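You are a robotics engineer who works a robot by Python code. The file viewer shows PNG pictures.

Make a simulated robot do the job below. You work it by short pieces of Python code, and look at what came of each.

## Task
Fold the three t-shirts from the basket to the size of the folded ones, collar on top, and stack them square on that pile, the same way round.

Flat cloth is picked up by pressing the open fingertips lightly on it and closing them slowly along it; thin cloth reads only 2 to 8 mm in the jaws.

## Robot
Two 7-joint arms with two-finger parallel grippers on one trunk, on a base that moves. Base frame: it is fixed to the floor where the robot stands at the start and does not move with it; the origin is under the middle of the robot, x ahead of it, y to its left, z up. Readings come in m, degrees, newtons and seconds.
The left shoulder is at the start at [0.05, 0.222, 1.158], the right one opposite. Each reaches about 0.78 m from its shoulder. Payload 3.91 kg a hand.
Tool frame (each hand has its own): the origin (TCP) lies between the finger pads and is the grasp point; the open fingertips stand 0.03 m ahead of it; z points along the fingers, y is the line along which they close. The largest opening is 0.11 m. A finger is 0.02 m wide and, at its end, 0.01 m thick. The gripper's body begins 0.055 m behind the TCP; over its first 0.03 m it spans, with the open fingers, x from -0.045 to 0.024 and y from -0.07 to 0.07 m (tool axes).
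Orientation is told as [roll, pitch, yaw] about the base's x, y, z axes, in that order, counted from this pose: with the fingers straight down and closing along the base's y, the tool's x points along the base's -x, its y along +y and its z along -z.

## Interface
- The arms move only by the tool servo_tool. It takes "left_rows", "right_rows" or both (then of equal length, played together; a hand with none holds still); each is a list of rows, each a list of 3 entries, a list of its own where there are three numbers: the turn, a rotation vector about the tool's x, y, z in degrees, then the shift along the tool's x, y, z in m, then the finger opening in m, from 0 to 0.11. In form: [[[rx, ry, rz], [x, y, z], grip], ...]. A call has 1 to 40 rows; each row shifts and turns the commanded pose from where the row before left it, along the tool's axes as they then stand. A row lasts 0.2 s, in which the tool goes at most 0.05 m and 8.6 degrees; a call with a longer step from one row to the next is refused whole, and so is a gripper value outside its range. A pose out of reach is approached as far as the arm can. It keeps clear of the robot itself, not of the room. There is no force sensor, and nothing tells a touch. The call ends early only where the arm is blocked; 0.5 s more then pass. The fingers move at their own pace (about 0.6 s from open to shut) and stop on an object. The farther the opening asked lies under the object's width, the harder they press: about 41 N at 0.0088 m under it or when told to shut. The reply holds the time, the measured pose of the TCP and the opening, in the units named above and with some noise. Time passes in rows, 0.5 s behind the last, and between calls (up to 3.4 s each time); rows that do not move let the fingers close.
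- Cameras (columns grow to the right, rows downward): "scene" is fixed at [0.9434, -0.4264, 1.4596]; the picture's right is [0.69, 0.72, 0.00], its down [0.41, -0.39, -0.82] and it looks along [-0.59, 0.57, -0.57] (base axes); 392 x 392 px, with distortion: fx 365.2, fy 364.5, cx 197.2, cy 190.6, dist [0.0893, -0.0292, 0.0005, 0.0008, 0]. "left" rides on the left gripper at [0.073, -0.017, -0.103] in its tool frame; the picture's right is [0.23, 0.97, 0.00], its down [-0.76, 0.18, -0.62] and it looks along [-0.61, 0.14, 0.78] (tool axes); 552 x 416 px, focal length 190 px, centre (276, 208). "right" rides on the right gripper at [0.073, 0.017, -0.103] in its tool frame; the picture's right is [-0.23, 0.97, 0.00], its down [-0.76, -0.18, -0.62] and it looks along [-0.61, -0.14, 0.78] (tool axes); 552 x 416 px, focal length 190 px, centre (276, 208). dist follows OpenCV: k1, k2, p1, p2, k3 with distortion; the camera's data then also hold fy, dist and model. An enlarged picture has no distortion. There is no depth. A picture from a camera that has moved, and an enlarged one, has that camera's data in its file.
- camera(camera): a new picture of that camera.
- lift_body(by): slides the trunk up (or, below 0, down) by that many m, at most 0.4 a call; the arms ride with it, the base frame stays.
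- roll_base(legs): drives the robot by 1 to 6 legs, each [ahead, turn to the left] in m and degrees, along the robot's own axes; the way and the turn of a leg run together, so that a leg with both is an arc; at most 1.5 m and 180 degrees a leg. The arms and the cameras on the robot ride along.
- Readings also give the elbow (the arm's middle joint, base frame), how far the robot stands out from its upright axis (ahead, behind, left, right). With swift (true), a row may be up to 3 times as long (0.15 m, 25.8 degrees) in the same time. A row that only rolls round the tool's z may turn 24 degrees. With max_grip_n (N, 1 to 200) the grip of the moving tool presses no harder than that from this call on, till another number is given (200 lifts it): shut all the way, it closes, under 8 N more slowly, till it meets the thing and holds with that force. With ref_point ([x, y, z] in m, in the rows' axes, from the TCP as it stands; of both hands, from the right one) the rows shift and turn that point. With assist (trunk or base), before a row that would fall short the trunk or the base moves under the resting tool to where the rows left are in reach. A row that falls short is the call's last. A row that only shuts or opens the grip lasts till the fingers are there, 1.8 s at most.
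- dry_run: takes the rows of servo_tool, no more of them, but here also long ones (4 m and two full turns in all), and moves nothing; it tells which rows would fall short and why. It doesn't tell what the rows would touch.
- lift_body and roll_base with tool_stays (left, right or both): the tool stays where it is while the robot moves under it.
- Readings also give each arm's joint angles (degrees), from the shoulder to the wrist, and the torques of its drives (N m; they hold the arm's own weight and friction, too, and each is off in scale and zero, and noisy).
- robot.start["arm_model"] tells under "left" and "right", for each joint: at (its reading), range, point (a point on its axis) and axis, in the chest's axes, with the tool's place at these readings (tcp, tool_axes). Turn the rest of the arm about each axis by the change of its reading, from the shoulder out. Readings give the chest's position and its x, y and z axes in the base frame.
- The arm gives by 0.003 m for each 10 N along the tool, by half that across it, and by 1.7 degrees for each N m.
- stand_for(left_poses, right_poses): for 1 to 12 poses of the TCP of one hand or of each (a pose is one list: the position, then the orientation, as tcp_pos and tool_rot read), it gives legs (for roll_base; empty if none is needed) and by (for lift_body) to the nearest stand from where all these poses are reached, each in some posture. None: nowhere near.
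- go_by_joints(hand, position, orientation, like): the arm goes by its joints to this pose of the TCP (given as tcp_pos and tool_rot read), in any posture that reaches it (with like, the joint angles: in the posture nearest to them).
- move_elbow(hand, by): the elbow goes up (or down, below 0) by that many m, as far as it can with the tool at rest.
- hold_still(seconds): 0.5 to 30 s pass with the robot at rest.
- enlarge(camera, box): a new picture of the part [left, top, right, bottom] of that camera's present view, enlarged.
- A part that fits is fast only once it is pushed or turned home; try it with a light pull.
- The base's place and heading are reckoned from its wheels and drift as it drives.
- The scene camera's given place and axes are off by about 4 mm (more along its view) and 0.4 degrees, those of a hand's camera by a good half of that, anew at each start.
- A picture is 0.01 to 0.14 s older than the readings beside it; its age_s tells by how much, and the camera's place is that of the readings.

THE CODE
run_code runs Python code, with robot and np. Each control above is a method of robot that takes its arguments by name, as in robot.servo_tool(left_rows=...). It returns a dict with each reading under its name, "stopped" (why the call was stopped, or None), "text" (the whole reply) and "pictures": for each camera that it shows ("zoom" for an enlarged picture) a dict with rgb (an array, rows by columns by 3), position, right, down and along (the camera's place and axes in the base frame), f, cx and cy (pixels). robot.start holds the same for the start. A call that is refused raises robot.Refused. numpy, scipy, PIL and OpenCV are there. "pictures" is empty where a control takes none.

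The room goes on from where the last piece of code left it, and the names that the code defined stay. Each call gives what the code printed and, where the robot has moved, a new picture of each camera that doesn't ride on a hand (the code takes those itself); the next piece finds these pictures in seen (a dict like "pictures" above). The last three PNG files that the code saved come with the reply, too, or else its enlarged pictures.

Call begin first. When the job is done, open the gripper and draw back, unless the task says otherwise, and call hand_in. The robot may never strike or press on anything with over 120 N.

Request:
begin()

```text
The code runs in /workdir/runs/start0.
t: 0.0
left_tcp_pos: [0.3524, 0.3086, 1.2017]
left_tool_rot: [0.1, 0.1, -0.1]
left_grip_width: 0.11
left_joint angles: [-10.3, 129.6, 32.8, 104.0, 132.5, -95.8, 31.6]
left_joint torques: [6.37, 6.2, 4.35, -3.09, -0.05, -0.01, -0.01]
left_elbow: [0.0998, 0.4439, 1.3497]
right_tcp_pos: [0.2764, -0.0452, 1.2232]
right_tool_rot: [0.0, 0.1, 0.0]
right_grip_width: 0.1103
right_joint angles: [113.2, 18.3, -61.2, 106.1, -55.5, 115.2, -78.4]
right_joint torques: [9.79, 0.85, 4.92, -2.73, -0.07, -0.07, 0.02]
right_elbow: [0.3108, -0.2967, 1.2809]
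trunk travel left (down, up): [-0.4, 0.082]
robot x, y, heading: [-0.0, -0.0023, -0.1]
stands out: [0.399, 0.293, 0.519, 0.363]
chest position: [-0.0014, 0.0001, 1.1585]
chest axes: [[1.0, 0.0, 0.0], [0.0, 1.0, 0.0], [0.0, 0.0, 1.0]]
at 0 s; pictures: scene
```

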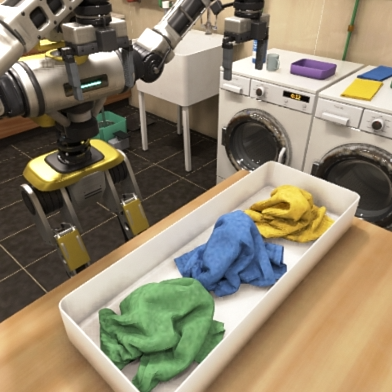

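```python
import json
from PIL import Image
print({k:v for k,v in robot.start.items() if k not in ('pictures','text')})
for c in ['left','right']:
    r=robot.camera(camera=c)
    p=r['pictures'][c]
    Image.fromarray(p['rgb']).resize((1104,832),Image.LANCZOS).save(f'{c}.png')
    print({k:v for k,v in p.items() if k!='rgb'})
r=robot.camera(camera='scene');p=r['pictures']['scene']
print({k:v for k,v in p.items() if k!='rgb'})
Image.fromarray(p['rgb']).resize((1176,1176),Image.LANCZOS).save('scene.png')
```

```text
{'stopped': None, 't': 0.0, 'left_tcp_pos': [0.3524, 0.3086, 1.2017], 'left_tool_rot': [0.1, 0.1, -0.1], 'left_grip_width': 0.11, 'left_joint angles': [-10.3, 129.6, 32.8, 104.0, 132.5, -95.8, 31.6], 'left_joint torques': [6.37, 6.2, 4.35, -3.09, -0.05, -0.01, -0.01], 'left_elbow': [0.0998, 0.4439, 1.3497], 'right_tcp_pos': [0.2764, -0.0452, 1.2232], 'right_tool_rot': [0.0, 0.1, 0.0], 'right_grip_width': 0.1103, 'right_joint angles': [113.2, 18.3, -61.2, 106.1, -55.5, 115.2, -78.4], 'right_joint torques': [9.79, 0.85, 4.92, -2.73, -0.07, -0.07, 0.02], 'right_elbow': [0.3108, -0.2967, 1.2809], 'trunk travel left (down, up)': [-0.4, 0.082], 'robot x, y, heading': [-0.0, -0.0023, -0.1], 'stands out': [0.399, 0.293, 0.519, 0.363], 'chest position': [-0.0014, 0.0001, 1.1585], 'chest axes': [[1.0, 0.0, 0.0], [0.0, 1.0, 0.0], [0.0, 0.0, 1.0]], 'arm_model': {'left': {'at': [-10.25, 129.55, 32.78, 104.01, 132.48, -95.83, 31.58], 'range': [[-66.0, 170.0], [-23.0, 147.0], [-147.0, 147.0], [2.0, 144.0], [-164.0, 164.0], [-115.0, 115.0], [-172.0, 172.0]], 'point': [[0.05, 0.1578, 0.0], [0.05, 0.2222, 0.0], [0.0601, 0.2911, 0.0559], [0.1018, 0.4448, 0.1917], [0.1864, 0.4101, 0.2145], [0.3524, 0.308, 0.2344], [0.3523, 0.3079, 0.1794]], 'axis': [[0.0, -1.0, 0.0], [0.984, 0.0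, -0.178], [-0.1133, -0.771, -0.6266], [0.4174, 0.5354, -0.7343], [-0.8473, 0.5212, -0.1017], [-0.524, -0.8517, 0.0008], [0.0004, 0.0007, 1.0]], 'slides': [False, False, False, False, False, False, False], 'tcp': [0.3523, 0.3078, 0.0444], 'tool_axes': [[-1.0, 0.0004, 0.0004], [0.0004, 1.0, -0.0007], [-0.0004, -0.0007, -1.0]]}, 'right': {'at': [113.22, 18.28, -61.19, 106.13, -55.47, 115.15, -78.39], 'range': [[-66.0, 170.0], [-23.0, 147.0], [-147.0, 147.0], [2.0, 144.0], [-164.0, 164.0], [-115.0, 115.0], [-172.0, 172.0]], 'point': [[0.05, -0.1578, 0.0], [0.05, -0.2222, 0.0], [0.1279, -0.2503, 0.0334], [0.3109, -0.299, 0.1224], [0.3113, -0.2187, 0.1719], [0.2756, -0.0451, 0.2553], [0.2756, -0.0451, 0.2003]], 'axis': [[0.0, -1.0, 0.0], [0.3943, 0.0, -0.919], [0.8726, -0.3137, 0.3744], [-0.4844, -0.4576, 0.7456], [-0.1822, 0.8864, 0.4256], [-0.9795, -0.2015, 0.0002], [-0.0003, 0.0006, -1.0]], 'slides': [False, False, False, False, False, False, False], 'tcp': [0.2755, -0.045, 0.0653], 'tool_axes': [[-1.0, -0.0003, 0.0003], [-0.0003, 1.0, 0.0006], [-0.0003, 0.0006, -1.0]]}}}
{'position': array([0.2782, 0.2906, 1.3062]), 'right': array([-2.263e-01,  9.740e-01,  8.000e-04]), 'down': array([0.7617, 0.1764, 0.6234]), 'along': array([ 0.6071,  0.1416, -0.7819]), 'f': 189.8, 'cx': 276.0, 'cy': 208.0, 'age_s': 0.088}
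{'position': array([ 0.2028, -0.0292,  1.3265]), 'right': array([0.2266, 0.974 , 0.0016]), 'down': array([ 0.7615, -0.1782,  0.6232]), 'along': array([ 0.6073, -0.14  , -0.782 ]), 'f': 189.8, 'cx': 276.0, 'cy': 208.0, 'age_s': 0.111}
{'position': array([ 0.9434, -0.4264,  1.4596]), 'right': array([0.6947, 0.7193, 0.    ]), 'down': array([ 0.4085, -0.3946, -0.8231]), 'along': array([-0.592 ,  0.5718, -0.568 ]), 'f': 365.2, 'cx': 197.2, 'cy': 190.6, 'fy': 364.5, 'dist': array([ 0.0893, -0.0292,  0.0005,  0.0008,  0.    ]), 'model': 'radial', 'age_s': 0.103}
at 0 s; pictures: left.png, right.png, scene.png
```

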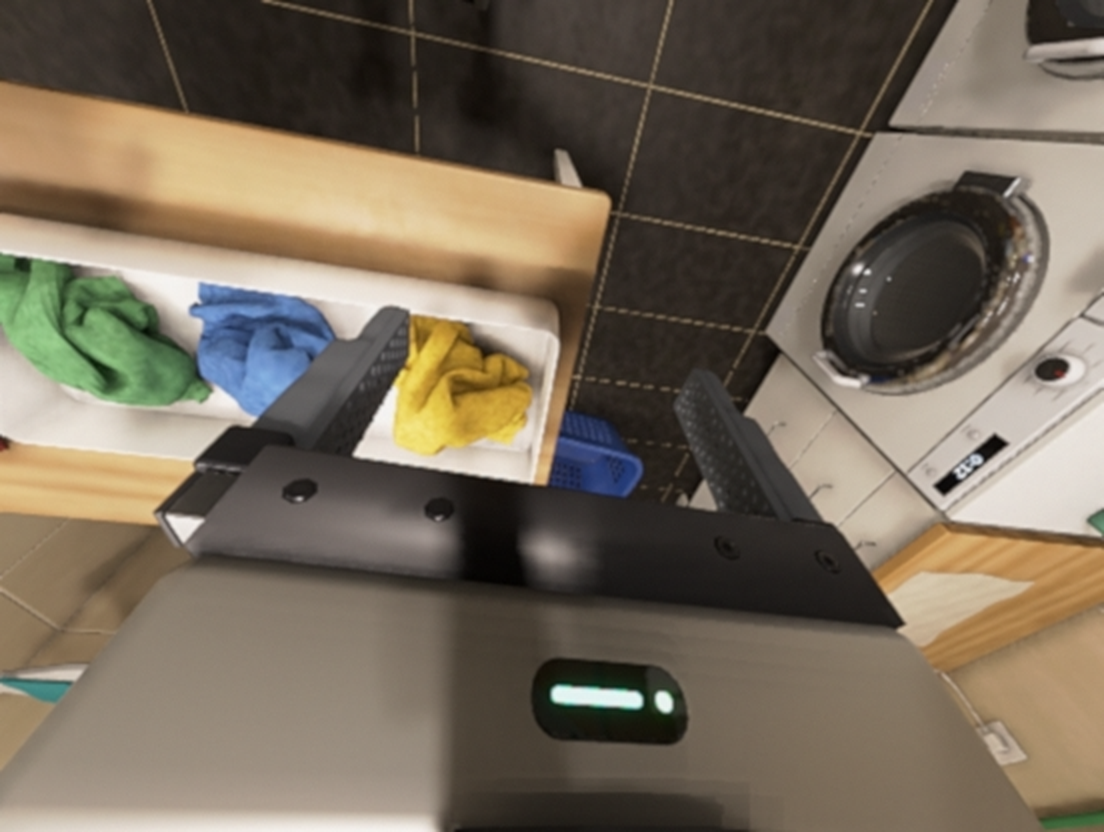

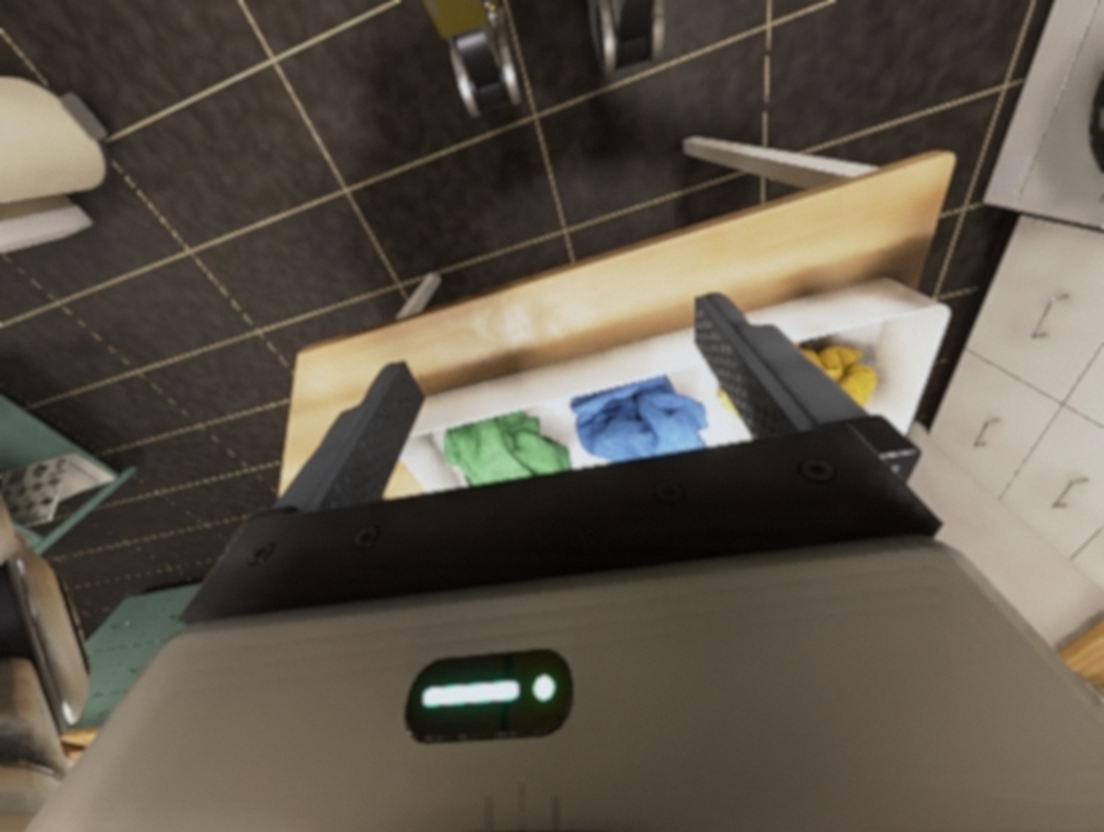

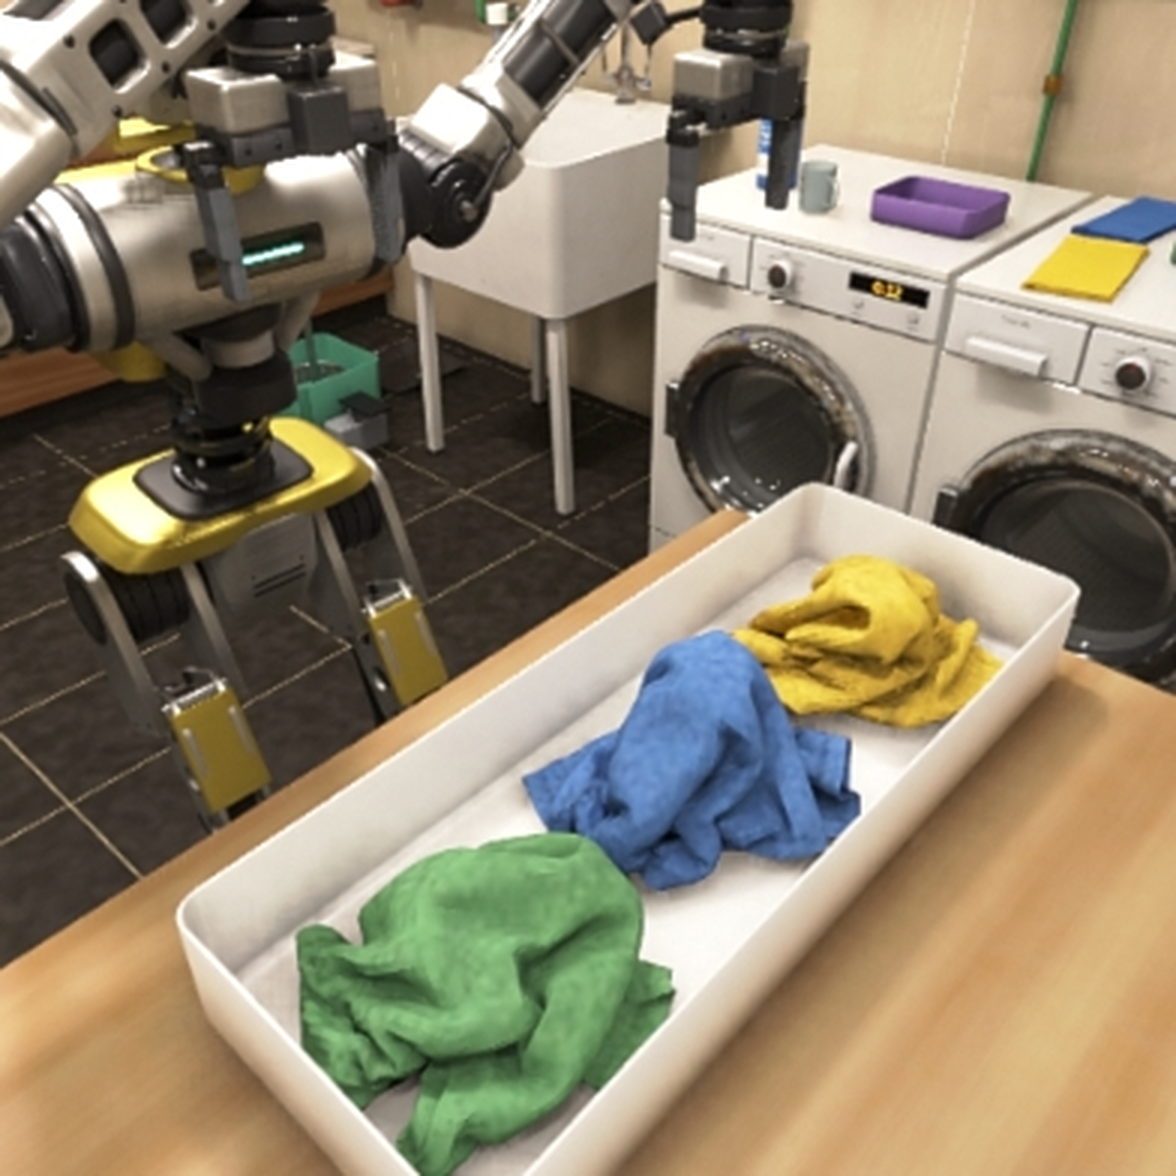

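```python
import cv2
from scipy.spatial.transform import Rotation as Rot, Slerp
R0=np.diag([-1.,1,-1])
def RM(rpy): return Rot.from_euler('xyz',rpy,degrees=True).as_matrix()@R0
def RPY(R): return Rot.from_matrix(R@R0.T).as_euler('xyz',degrees=True)
S={}
def upd(r):
    for k,v in r.items():
        if k not in('pictures','text'): S[k]=v
    return r
upd(robot.start)
def rd():
    upd(robot.camera(camera='scene')); return S
def pose(h): return np.array(S[h+'_tcp_pos']),RM(S[h+'_tool_rot'])
G={'left':0.11,'right':0.11}
def st():
    print('t',S['t'],'base',S['robot x, y, heading'],'chest',S['chest position'],'stopped',S['stopped'])
    for h in('left','right'): print(' ',h,S[h+'_tcp_pos'],S[h+'_tool_rot'],S[h+'_grip_width'],'J',S[h+'_joint angles'],'elb',S[h+'_elbow'])
def rows_from(p,R,seq):
    rows=[]
    for (q,Q,g) in seq:
        rv=Rot.from_matrix(R.T@Q).as_rotvec(degrees=True)
        sh=R.T@(q-p)
        rows.append([[float(x) for x in rv],[float(x) for x in sh],float(g)])
        p,R=q,Q
    return rows
def nsteps(p,R,q,Q,step,ang):
    a=np.degrees(Rot.from_matrix(R.T@Q).magnitude())
    return max(1,int(np.ceil(np.linalg.norm(q-p)/step)),int(np.ceil(a/ang)))
def interp(p,R,q,Q,g,n):
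    rv=Rot.from_matrix(R.T@Q).as_rotvec()
    return [(p+(q-p)*i/n,R@Rot.from_rotvec(rv*i/n).as_matrix(),g) for i in range(1,n+1)]
def snap(c,name=None,sc=2):
    r=upd(robot.camera(camera=c)); p=r['pictures'][c]
    if name:
        im=Image.fromarray(p['rgb']); im=im.resize((im.width*sc,im.height*sc),Image.LANCZOS)
        im.save(name+'.png')
    return p
def plan(way,step=0.045,ang=8):
    # way: list of dicts {hand:(pos,rpy_or_R,grip)}, optional 'n','step'
    hs=[h for h in('left','right') if any(h in w for w in way)]
    cur={h:pose(h) for h in hs}; g={h:G[h] for h in hs}
    seq={h:[] for h in hs}
    for w in way:
        tg={}
        for h in hs:
            if h in w:
                t=w[h]; q=cur[h][0] if t[0] is None else np.array(t[0],float)
                Q=cur[h][1] if (len(t)<2 or t[1] is None) else (np.array(t[1]) if np.ndim(t[1])==2 else RM(t[1]))
                if len(t)>2 and t[2] is not None: g[h]=t[2]
                tg[h]=(q,Q)
            else: tg[h]=cur[h]
        n=max(nsteps(*cur[h],*tg[h],w.get('step',step),w.get('ang',ang)) for h in hs)
        n=max(n,w.get('n',1))
        for h in hs:
            seq[h]+=interp(*cur[h],*tg[h],g[h],n); cur[h]=tg[h]
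    return hs,seq,g
def go(way,step=0.045,ang=8,dry=False,**kw):
    if isinstance(way,dict): way=[way]
    hs,seq,g=plan(way,step,ang)
    N=len(seq[hs[0]])
    i=0
    while i<N:
        args={h+'_rows':rows_from(*(pose(h) if (i==0 or not dry) else seq[h][i-1][:2]),seq[h][i:i+40]) for h in hs}
        if dry:
            r=robot.dry_run(**args); print(r['text']); return r
        r=upd(robot.servo_tool(**args,**kw))
        for h in hs: G[h]=seq[h][min(i+40,N)-1][2]
        if r['stopped']:
            print('STOPPED',r['stopped']); break
        i+=40
    for h in hs:
        e=np.linalg.norm(pose(h)[0]-seq[h][-1][0])
        if e>0.006: print('err',h,round(e,4),S[h+'_tcp_pos'])
    return r
def ray(p,u,v):
    if 'dist' in p and p.get('dist') is not None:
        K=np.array([[p['f'],0,p['cx']],[0,p.get('fy',p['f']),p['cy']],[0,0,1]])
        x,y=cv2.undistortPoints(np.array([[[u,v]]],float),K,np.array(p['dist']))[0,0]
    else: x,y=(u-p['cx'])/p['f'],(v-p['cy'])/p['f']
    d=p['along']+x*p['right']+y*p['down']; return d/np.linalg.norm(d)
def onz(p,u,v,z):
    d=ray(p,u,v); return p['position']+d*(z-p['position'][2])/d[2]
def proj(p,X):
    X=np.asarray(X,float); d=X-p['position']; z=d@p['along']; x=d@p['right']/z; y=d@p['down']/z
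    if 'dist' in p and p.get('dist') is not None:
        k1,k2,p1,p2,k3=p['dist']; r2=x*x+y*y; f=1+k1*r2+k2*r2*r2+k3*r2**3
        x,y=x*f+2*p1*x*y+p2*(r2+2*x*x),y*f+p1*(r2+2*y*y)+2*p2*x*y
    return np.stack([p['f']*x+p['cx'],p.get('fy',p['f'])*y+p['cy']],-1)
def tri(*obs):
    A=np.zeros((3,3));b=np.zeros(3)
    for p,u,v in obs:
        d=ray(p,u,v);M=np.eye(3)-np.outer(d,d);A+=M;b+=M@p['position']
    X=np.linalg.solve(A,b)
    return X,[round(float(np.linalg.norm(proj(p,X)-[u,v])),1) for p,u,v in obs]
np.set_printoptions(precision=4,suppress=True)
go({'left':([0.42,0.2,1.35],[0,-35,0]),'right':([0.40,-0.2,1.35],[0,-35,0])},dry=True)
```

```text
every row is in reach
at 0 s; pictures: scene
```

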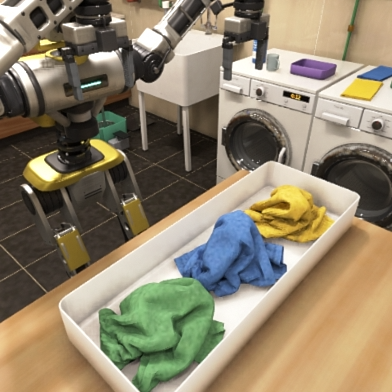

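```python
go({'left':([0.42,0.2,1.35],[0,-35,0]),'right':([0.40,-0.2,1.35],[0,-35,0])}); st()
pl=snap('left','left');pr=snap('right','right')
```

```text
t 1.8 base [-0.0, -0.0023, -0.1] chest [-0.0, 0.0009, 1.1573] stopped None
  left [0.4196, 0.1998, 1.3507] [-0.1, -35.1, 0.2] 0.11 J [-16.6, 142.2, 61.0, 91.9, 119.2, -86.4, 45.6] elb [0.1303, 0.3901, 1.3914]
  right [0.4003, -0.1987, 1.3494] [0.0, -34.9, -0.1] 0.1103 J [143.9, 43.7, -88.1, 95.4, -74.7, 103.4, -126.3] elb [0.1848, -0.4171, 1.3427]
at 2 s; pictures: scene, left.png, right.png
```

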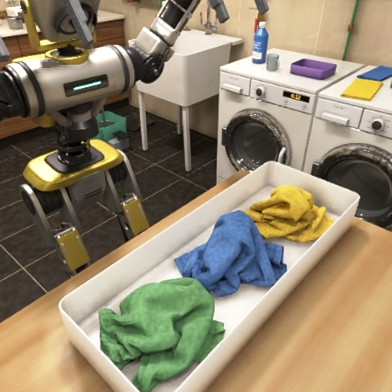

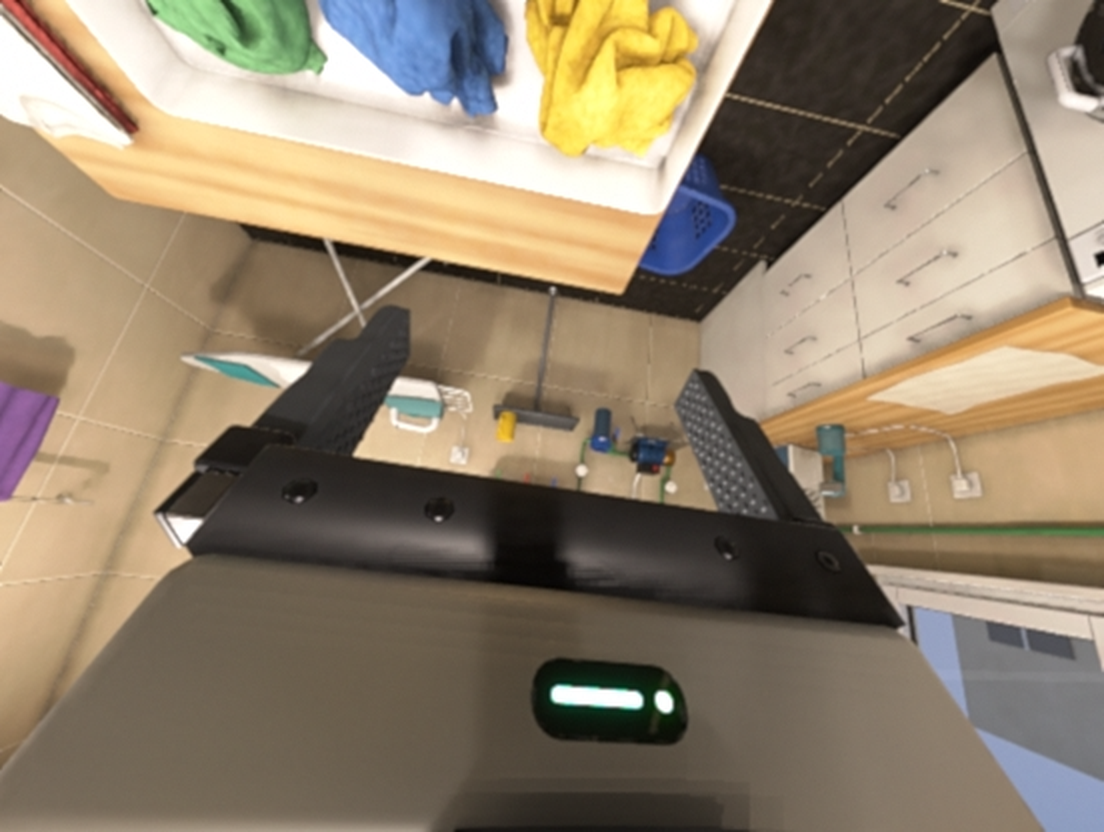

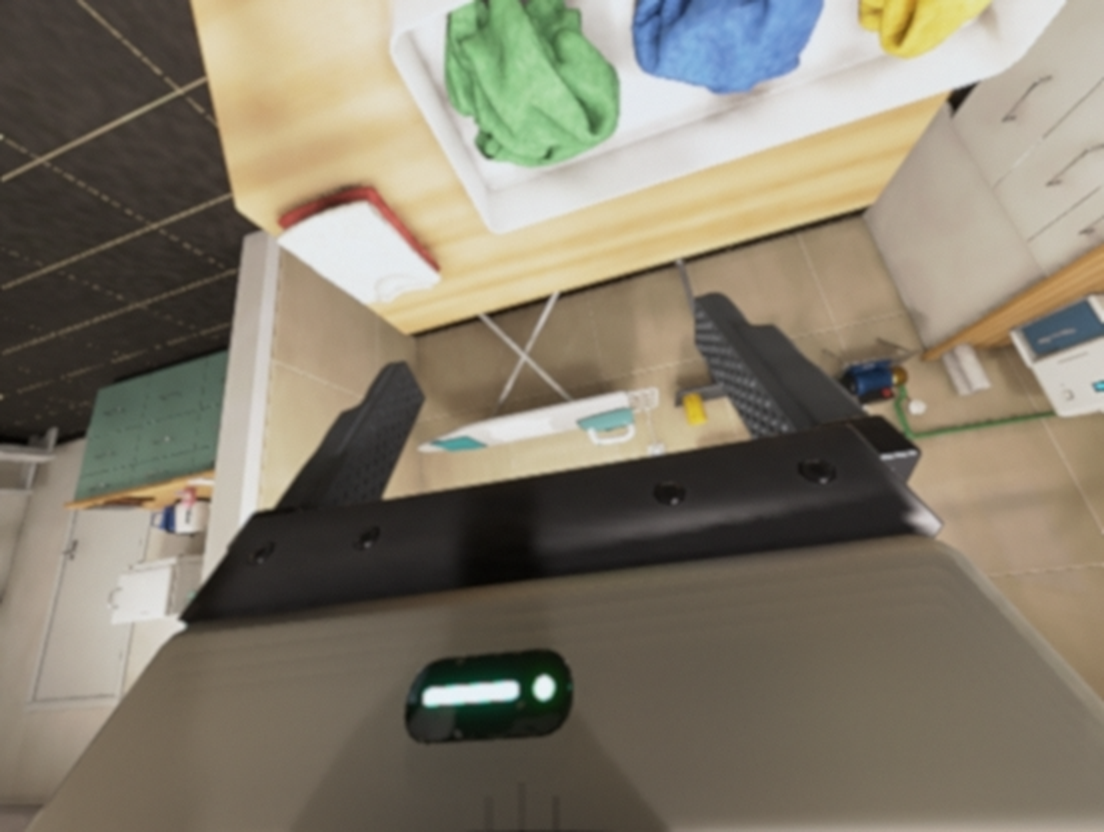

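```python
pl0,pr0=pl,pr
go({'left':([0.58,0.15,1.38],[0,-5,0]),'right':([0.58,-0.30,1.38],[0,-5,0])}); st()
pl=snap('left','left');pr=snap('right','right')
```

```text
err left 0.1311 [0.4563, 0.1864, 1.3564]
err right 0.1256 [0.471, -0.2402, 1.3624]
t 3.1 base [-0.0, -0.0023, -0.1] chest [-0.0001, 0.0004, 1.1576] stopped None
  left [0.4563, 0.1864, 1.3564] [-0.3, -28.0, 0.1] 0.11 J [-40.4, 146.7, 89.2, 75.9, 105.3, -104.8, 44.7] elb [0.2204, 0.3699, 1.3519]
  right [0.471, -0.2402, 1.3624] [0.0, -23.2, 0.3] 0.1103 J [139.8, 34.2, -94.3, 65.6, -73.8, 108.7, -146.9] elb [0.2165, -0.3735, 1.3486]
at 3 s; pictures: scene, left.png, right.png
```

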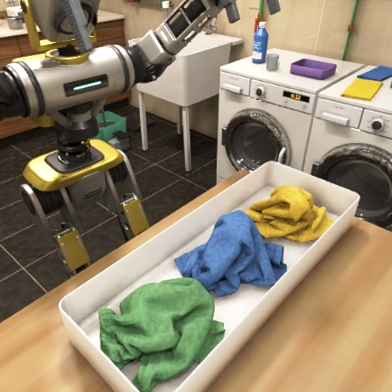

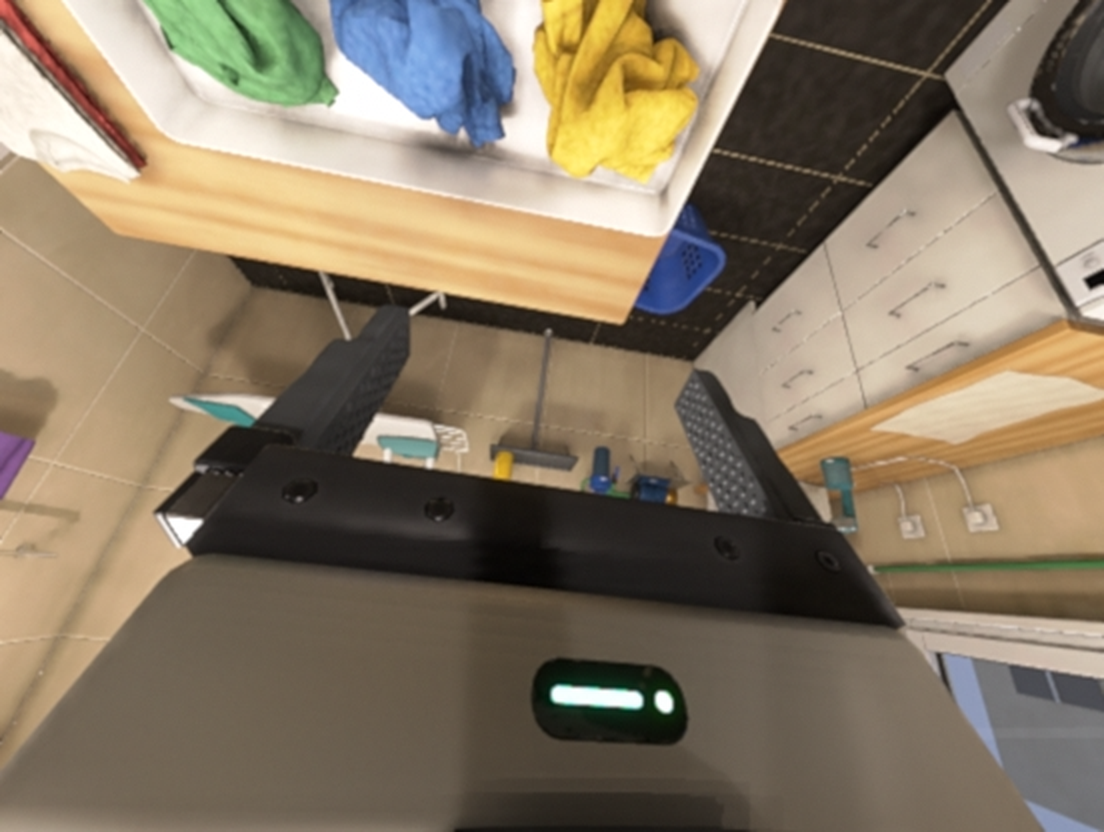

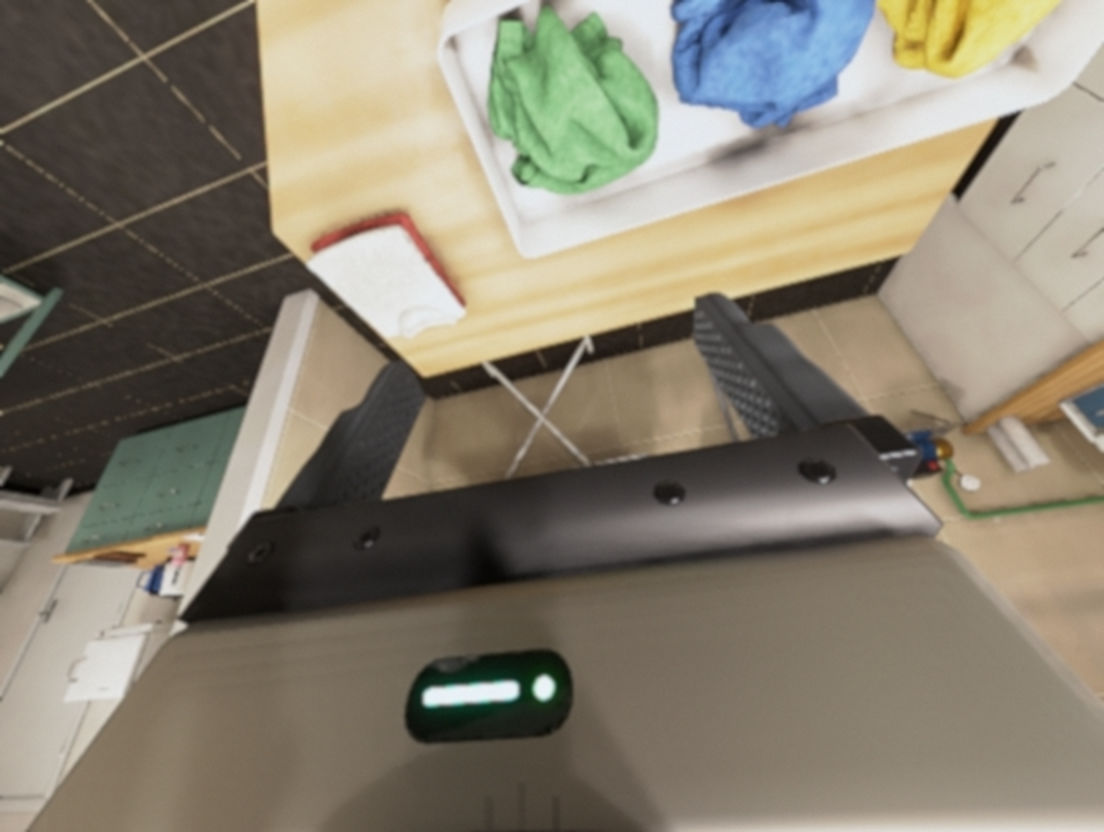

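```python
print(tri((pl,625/2,323/2),(pr,908/2,254/2),(pl0,622/2,292/2),(pr0,868/2,208/2)))
print(tri((pl,115/2,232/2),(pr,420/2,376/2),(pl0,112/2,195/2),(pr0,410/2,334/2)))
print('basket far right corner',tri((pl,165/2,135/2),(pr,525/2,256/2),(pl0,157/2,108/2),(pr0,495/2,232/2)))
def ortho(p,z,xr,yr,res=0.002,grid=0.1,name=None):
    # picture up = +x, picture left = +y
    xs=np.arange(xr[1],xr[0],-res); ys=np.arange(yr[1],yr[0],-res)
    X,Y=np.meshgrid(xs,ys,indexing='ij'); P=np.stack([X,Y,np.full_like(X,z)],-1)
    uv=proj(p,P).astype(np.float32); bad=((P-p['position'])@p['along'])<0.02
    uv[bad]=-100
    im=cv2.remap(p['rgb'],uv[...,0],uv[...,1],cv2.INTER_CUBIC)
    if grid: im=drawgrid(im,xr,yr,res,grid)
    if name: Image.fromarray(im).save(name+'.png')
    return im
def drawgrid(im,xr,yr,res,grid):
    im=im.copy(); ov=im.copy()
    for x in np.arange(np.ceil(xr[0]/grid)*grid,xr[1],grid):
        r=int(round((xr[1]-x)/res)); cv2.line(ov,(0,r),(im.shape[1],r),(255,0,255),1)
    for y in np.arange(np.ceil(yr[0]/grid)*grid,yr[1],grid):
        c=int(round((yr[1]-y)/res)); cv2.line(ov,(c,0),(c,im.shape[0]),(255,0,255),1)
    im=cv2.addWeighted(im,0.7,ov,0.3,0)
    for x in np.arange(np.ceil(xr[0]/grid)*grid,xr[1],grid):
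        r=int(round((xr[1]-x)/res)); cv2.putText(im,f'{x:.2f}',(2,r-2),0,0.45,(255,0,0),1,cv2.LINE_AA)
    for y in np.arange(np.ceil(yr[0]/grid)*grid,yr[1],grid):
        c=int(round((yr[1]-y)/res)); cv2.putText(im,f'{y:.2f}',(c+2,12),0,0.45,(255,0,0),1,cv2.LINE_AA)
    return im
```

```text
(array([1.012 , 0.412 , 0.8519]), [0.6, 1.4, 0.4, 1.9])
(array([ 1.054 , -0.6331,  0.8749]), [0.7, 2.2, 0.2, 1.8])
basket far right corner (array([ 0.7317, -0.2962,  0.9563]), [1.3, 1.2, 2.1, 1.2])
at 3 s; pictures: none, as the robot has not moved
```

```python
ZT=0.85
a=ortho(pr,ZT,(0.1,1.3),(-1.0,0.6),name='o1');b=ortho(robot.start['pictures']['scene'],ZT,(0.1,1.3),(-1.0,0.6),name='o2')
r=robot.enlarge(camera='right',box=[130,85,250,185])
Image.fromarray(r['pictures']['zoom']['rgb']).save('z.png'); print({k:v for k,v in r['pictures']['zoom'].items() if k!='rgb'},r['pictures']['zoom']['rgb'].shape)
```

```text
{'position': array([ 0.3649, -0.2236,  1.4276]), 'right': array([0.2035, 0.9749, 0.0903]), 'down': array([ 0.4573, -0.1761,  0.8717]), 'along': array([ 0.8657, -0.1361, -0.4817]), 'f': 789.7, 'cx': 633.8, 'cy': 511.7, 'age_s': 0.099} (416, 552, 3)
at 3 s; pictures: o1.png, o2.png, z.png
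```

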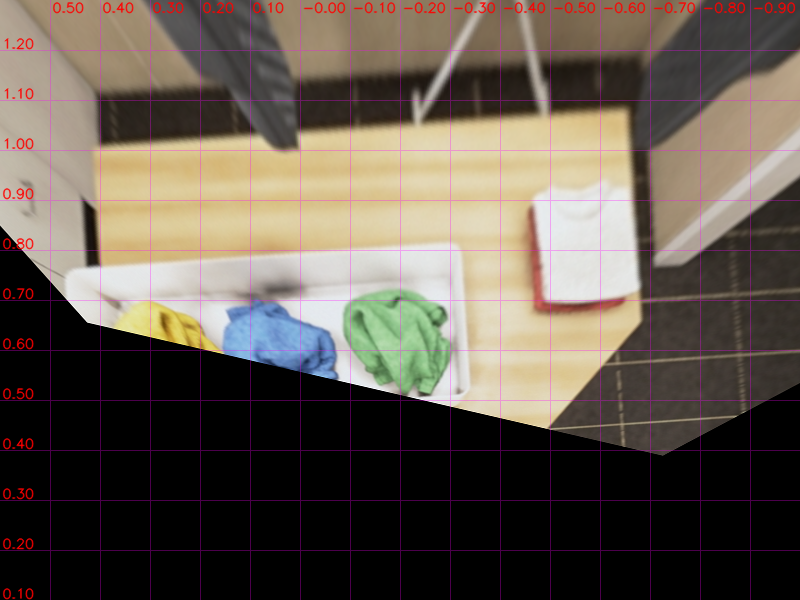

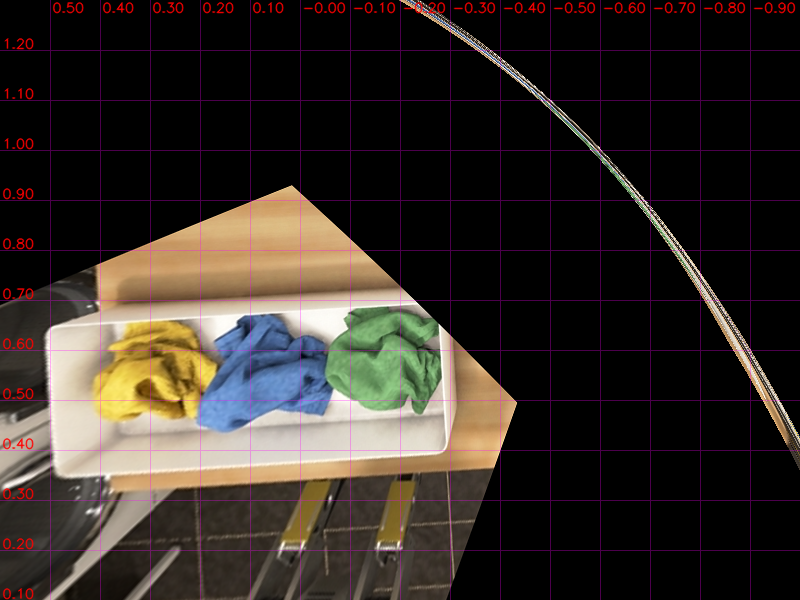

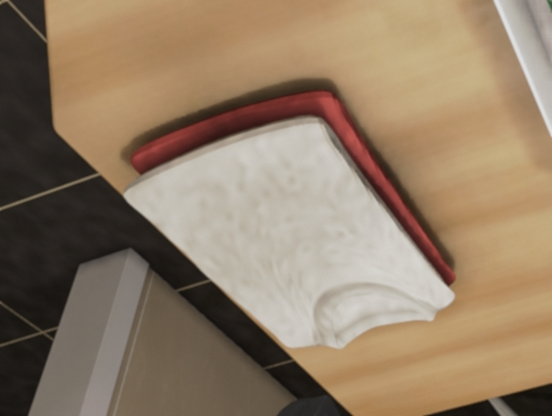

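```python
upd(robot.lift_body(by=0.08))
go({'left':([0.45,0.2,1.30],[0,0,0]),'right':([0.45,-0.40,1.30],[0,0,0])}); st()
pl=snap('left','left');pr=snap('right','right')
ortho(pr,ZT,(0.1,1.3),(-1.0,0.6),name='o1');
```

```text
t 6.2 base [-0.0, -0.0023, -0.1] chest [-0.0002, 0.0003, 1.237] stopped None
  left [0.447, 0.2028, 1.2979] [0.1, 0.1, 0.1] 0.11 J [-46.7, 144.0, 72.5, 81.3, 122.7, -104.5, 44.0] elb [0.2371, 0.3821, 1.4014]
  right [0.4485, -0.4003, 1.3002] [0.1, 0.1, -0.1] 0.1103 J [132.8, 53.7, -107.5, 69.2, -72.7, 115.3, -164.5] elb [0.1941, -0.4525, 1.363]
at 6 s; pictures: scene, left.png, right.png, o1.png
```

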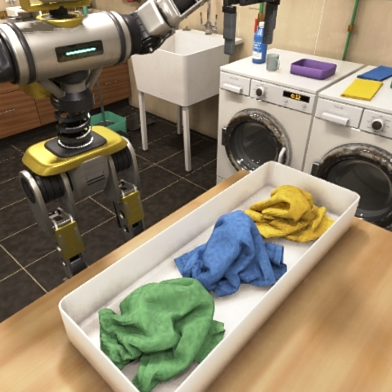

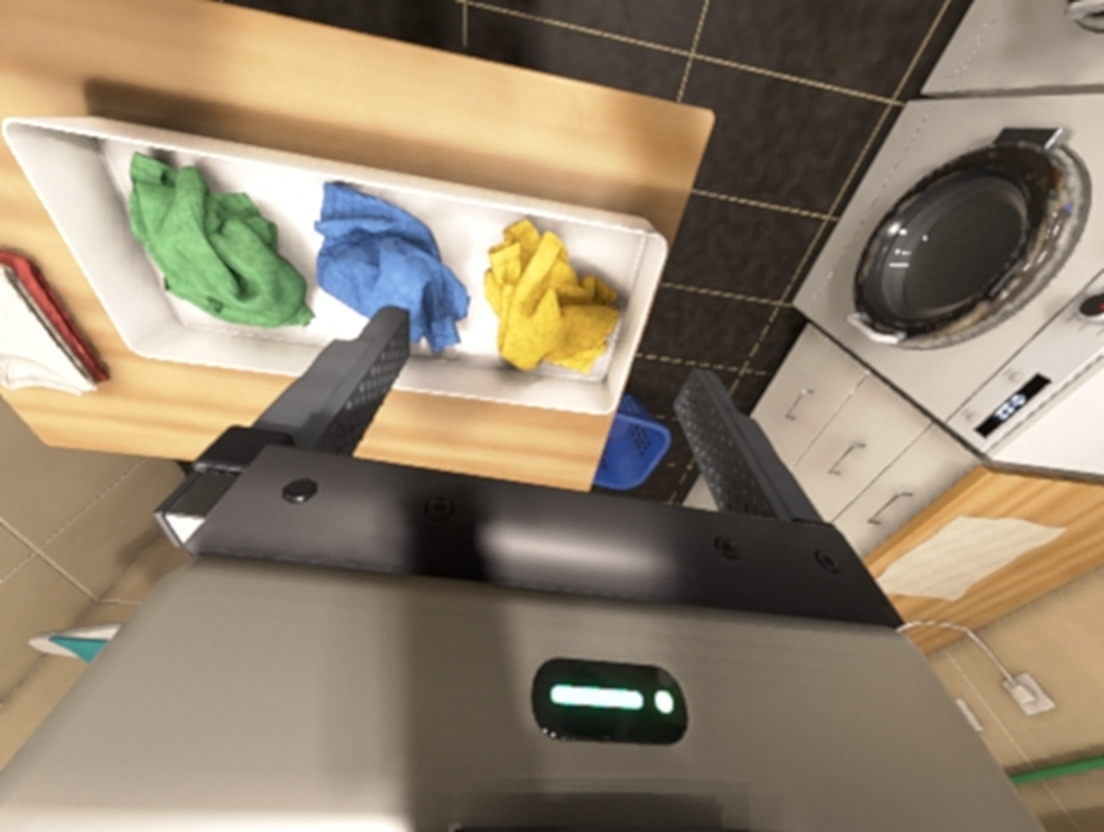

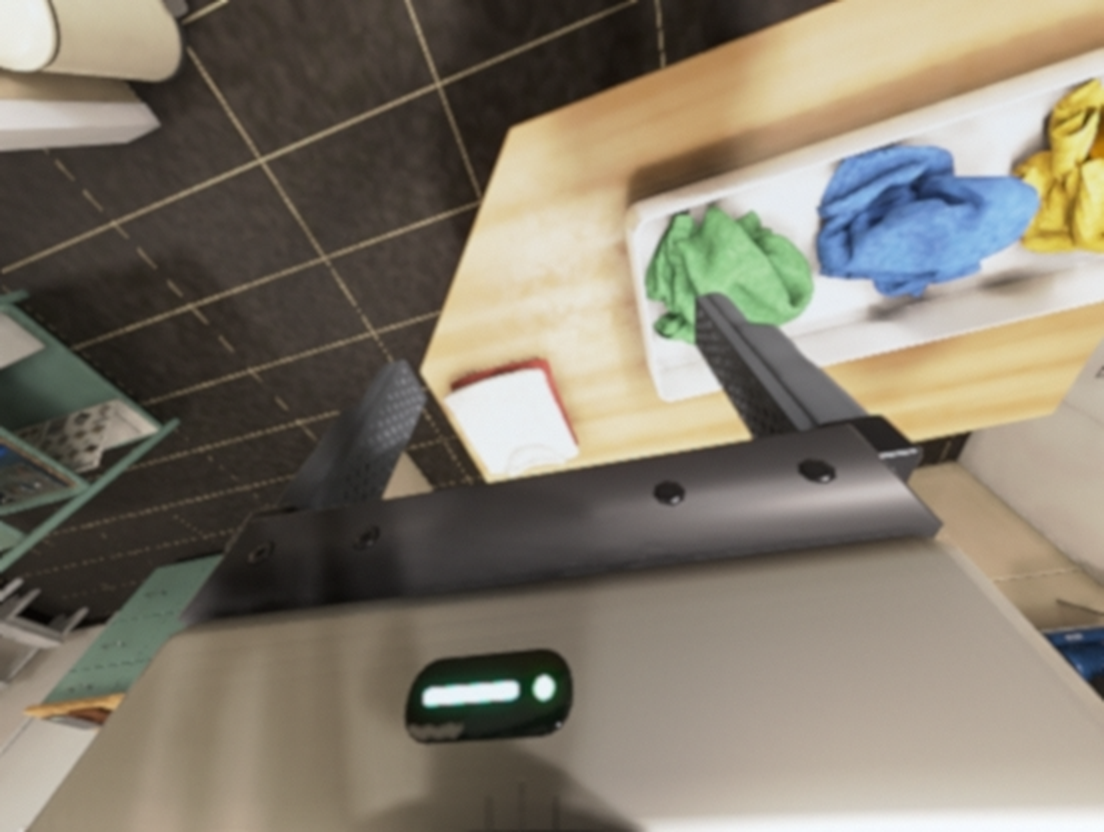

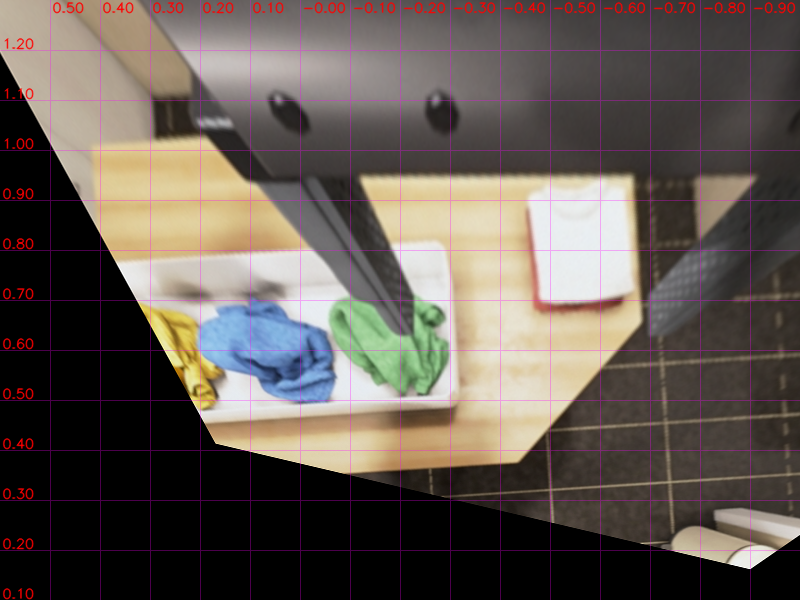

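```python
import time
def zoom(c,box,name=None,sc=2):
    r=upd(robot.enlarge(camera=c,box=[int(b) for b in box])); p=r['pictures']['zoom']
    if name:
        im=Image.fromarray(p['rgb']); im.resize((im.width*sc,im.height*sc),Image.LANCZOS).save(name+'.png')
    return p
t0=time.time()
zs=zoom('scene',[0,0,392,392],'z1',3); print(zs['rgb'].shape,{k:v for k,v in zs.items() if k!='rgb'})
zr=zoom('right',[190,130,330,260],'z2')
zl=zoom('left',[0,20,380,260],'z3')
print(time.time()-t0)
```

```text
(392, 392, 3) {'position': array([ 0.9434, -0.4264,  1.4596]), 'right': array([0.6947, 0.7193, 0.    ]), 'down': array([ 0.4085, -0.3946, -0.8231]), 'along': array([-0.592 ,  0.5718, -0.568 ]), 'f': 372.7, 'cx': 197.3, 'cy': 190.8, 'age_s': 0.11}
4.908900260925293
at 6 s; pictures: z1.png, z2.png, z3.png
```

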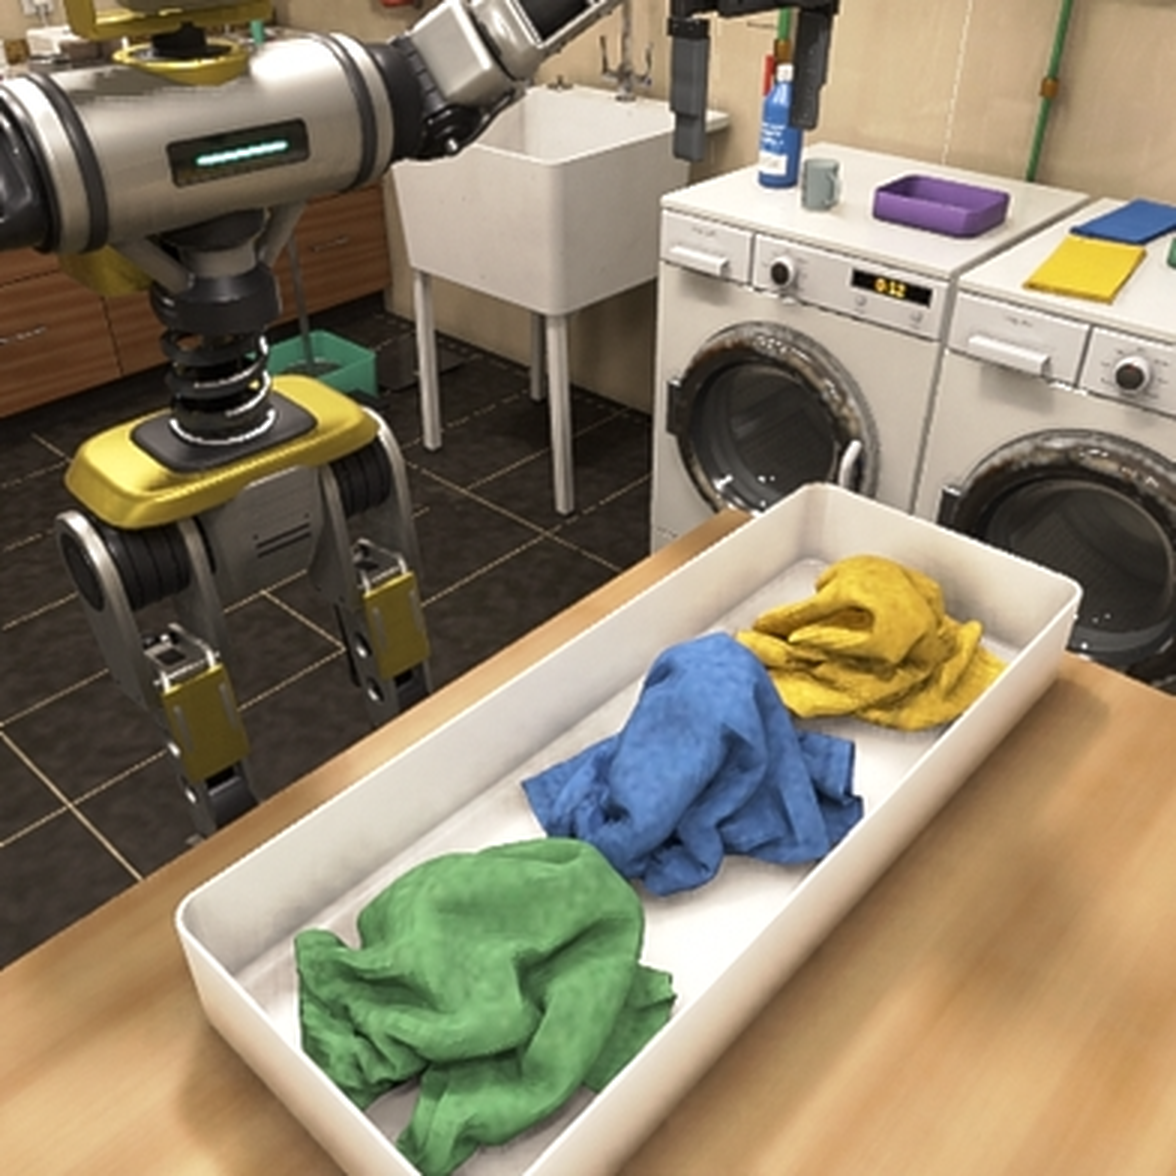

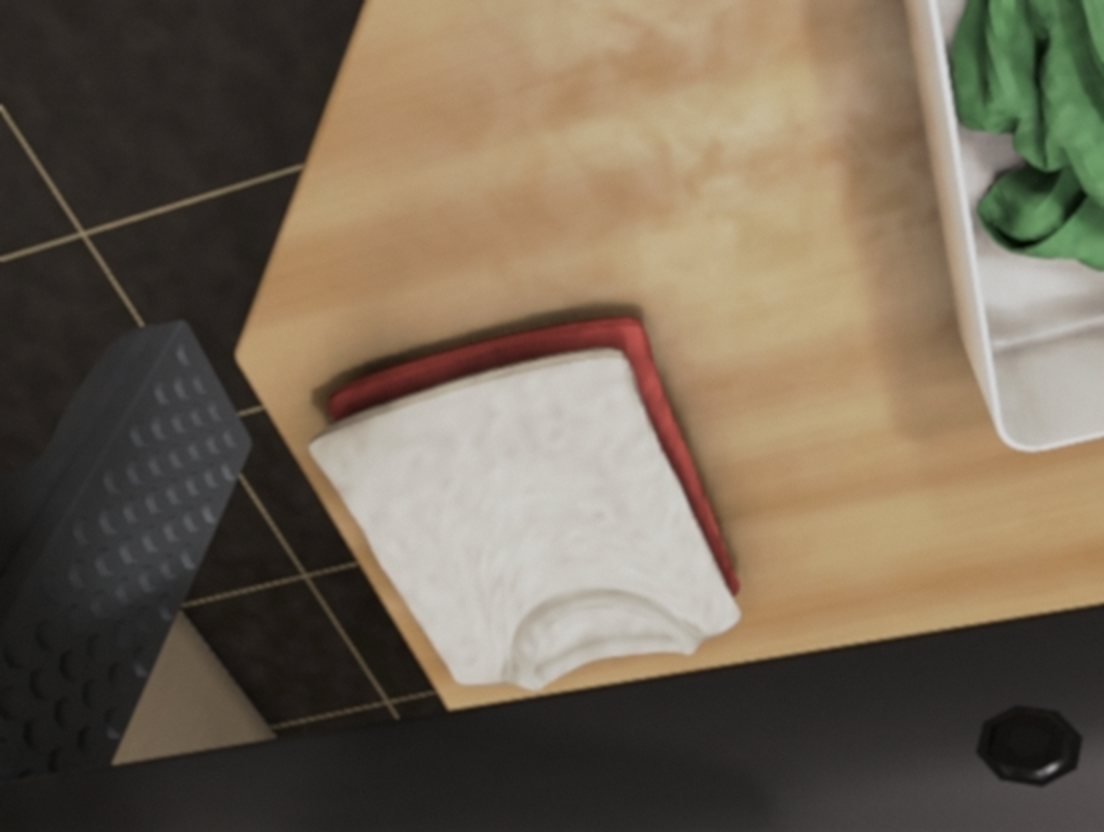

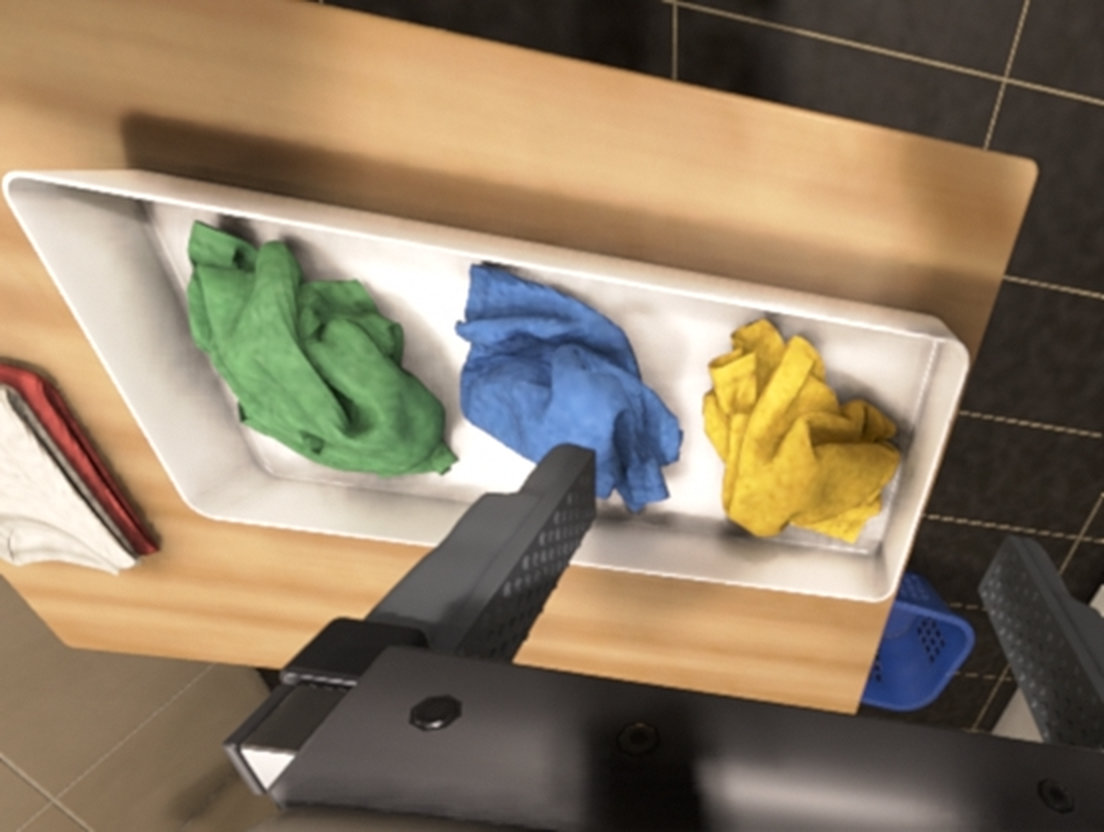

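```python
print('rim near right',tri((zs,180/3,915/3),(zl,5/2,180/2),(pr,628/2,210/2)))
print('rim near left',tri((zs,812/3,484/3),(zl,962/2,345/2)))
print('rim far left',tri((zs,1080/3,588/3),(zl,885/2,597/2)))
print('rim far right',tri((zr,1015/2,446/2),(zl,198/2,510/2)))
print('table near left',tri((zs,730/3,508/3),(zl,1035/2,163/2)))
for n,(u,v) in dict(nl=(1037,160),fl=(858,713),fr=(68,645)).items(): print(n,onz(zl,u/2,v/2,.85))
for n,(u,v) in dict(ch1=(511,128),ch2=(419,368)).items(): print(n,onz(pr,u/2,v/2,.85))
print('pile red far left',tri((zr,738/2,590/2),(zl,158/2,550/2)))
print('pile white far left',tri((zr,738/2,622/2),(zl,134/2,565/2)))
for z in(.87,.88,.89):
  print(z,[onz(zr,u/2,v/2,z)[:2] for u,v in[(310,445),(625,350),(740,622),(457,682)]])
ortho(zr,0.88,(0.6,1.0),(-0.75,-0.35),res=0.0005,grid=0.05,name='o1');
```

```text
rim near right (array([ 0.4864, -0.3161,  0.9434]), [4.6, 9.6, 6.7])
rim near left (array([0.4489, 0.3288, 0.9495]), [0.0, 0.0])
rim far left (array([0.6939, 0.3491, 0.9489]), [0.1, 0.1])
rim far right (array([ 0.737 , -0.2973,  0.9489]), [1.5, 0.8])
table near left (array([0.3314, 0.3611, 0.8588]), [0.4, 0.9])
nl [0.3277 0.3636 0.85  ]
fl [0.9845 0.4153 0.85  ]
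fr [ 1.0891 -0.6639  0.85  ]
ch1 [ 0.377  -0.4335  0.85  ]
ch2 [ 0.6517 -0.6804  0.85  ]
pile red far left (array([ 0.8694, -0.4487,  0.8697]), [0.9, 0.5])
pile white far left (array([ 0.8704, -0.4502,  0.8969]), [1.8, 1.0])
0.87 [array([ 0.7096, -0.6544]), array([ 0.6905, -0.4736]), array([ 0.894 , -0.4523]), array([ 0.905 , -0.6378])]
0.88 [array([ 0.7033, -0.6494]), array([ 0.6846, -0.4719]), array([ 0.8842, -0.451 ]), array([ 0.895 , -0.6331])]
0.89 [array([ 0.6971, -0.6443]), array([ 0.6787, -0.4703]), array([ 0.8745, -0.4498]), array([ 0.8851, -0.6283])]
at 6 s; pictures: o1.png
```

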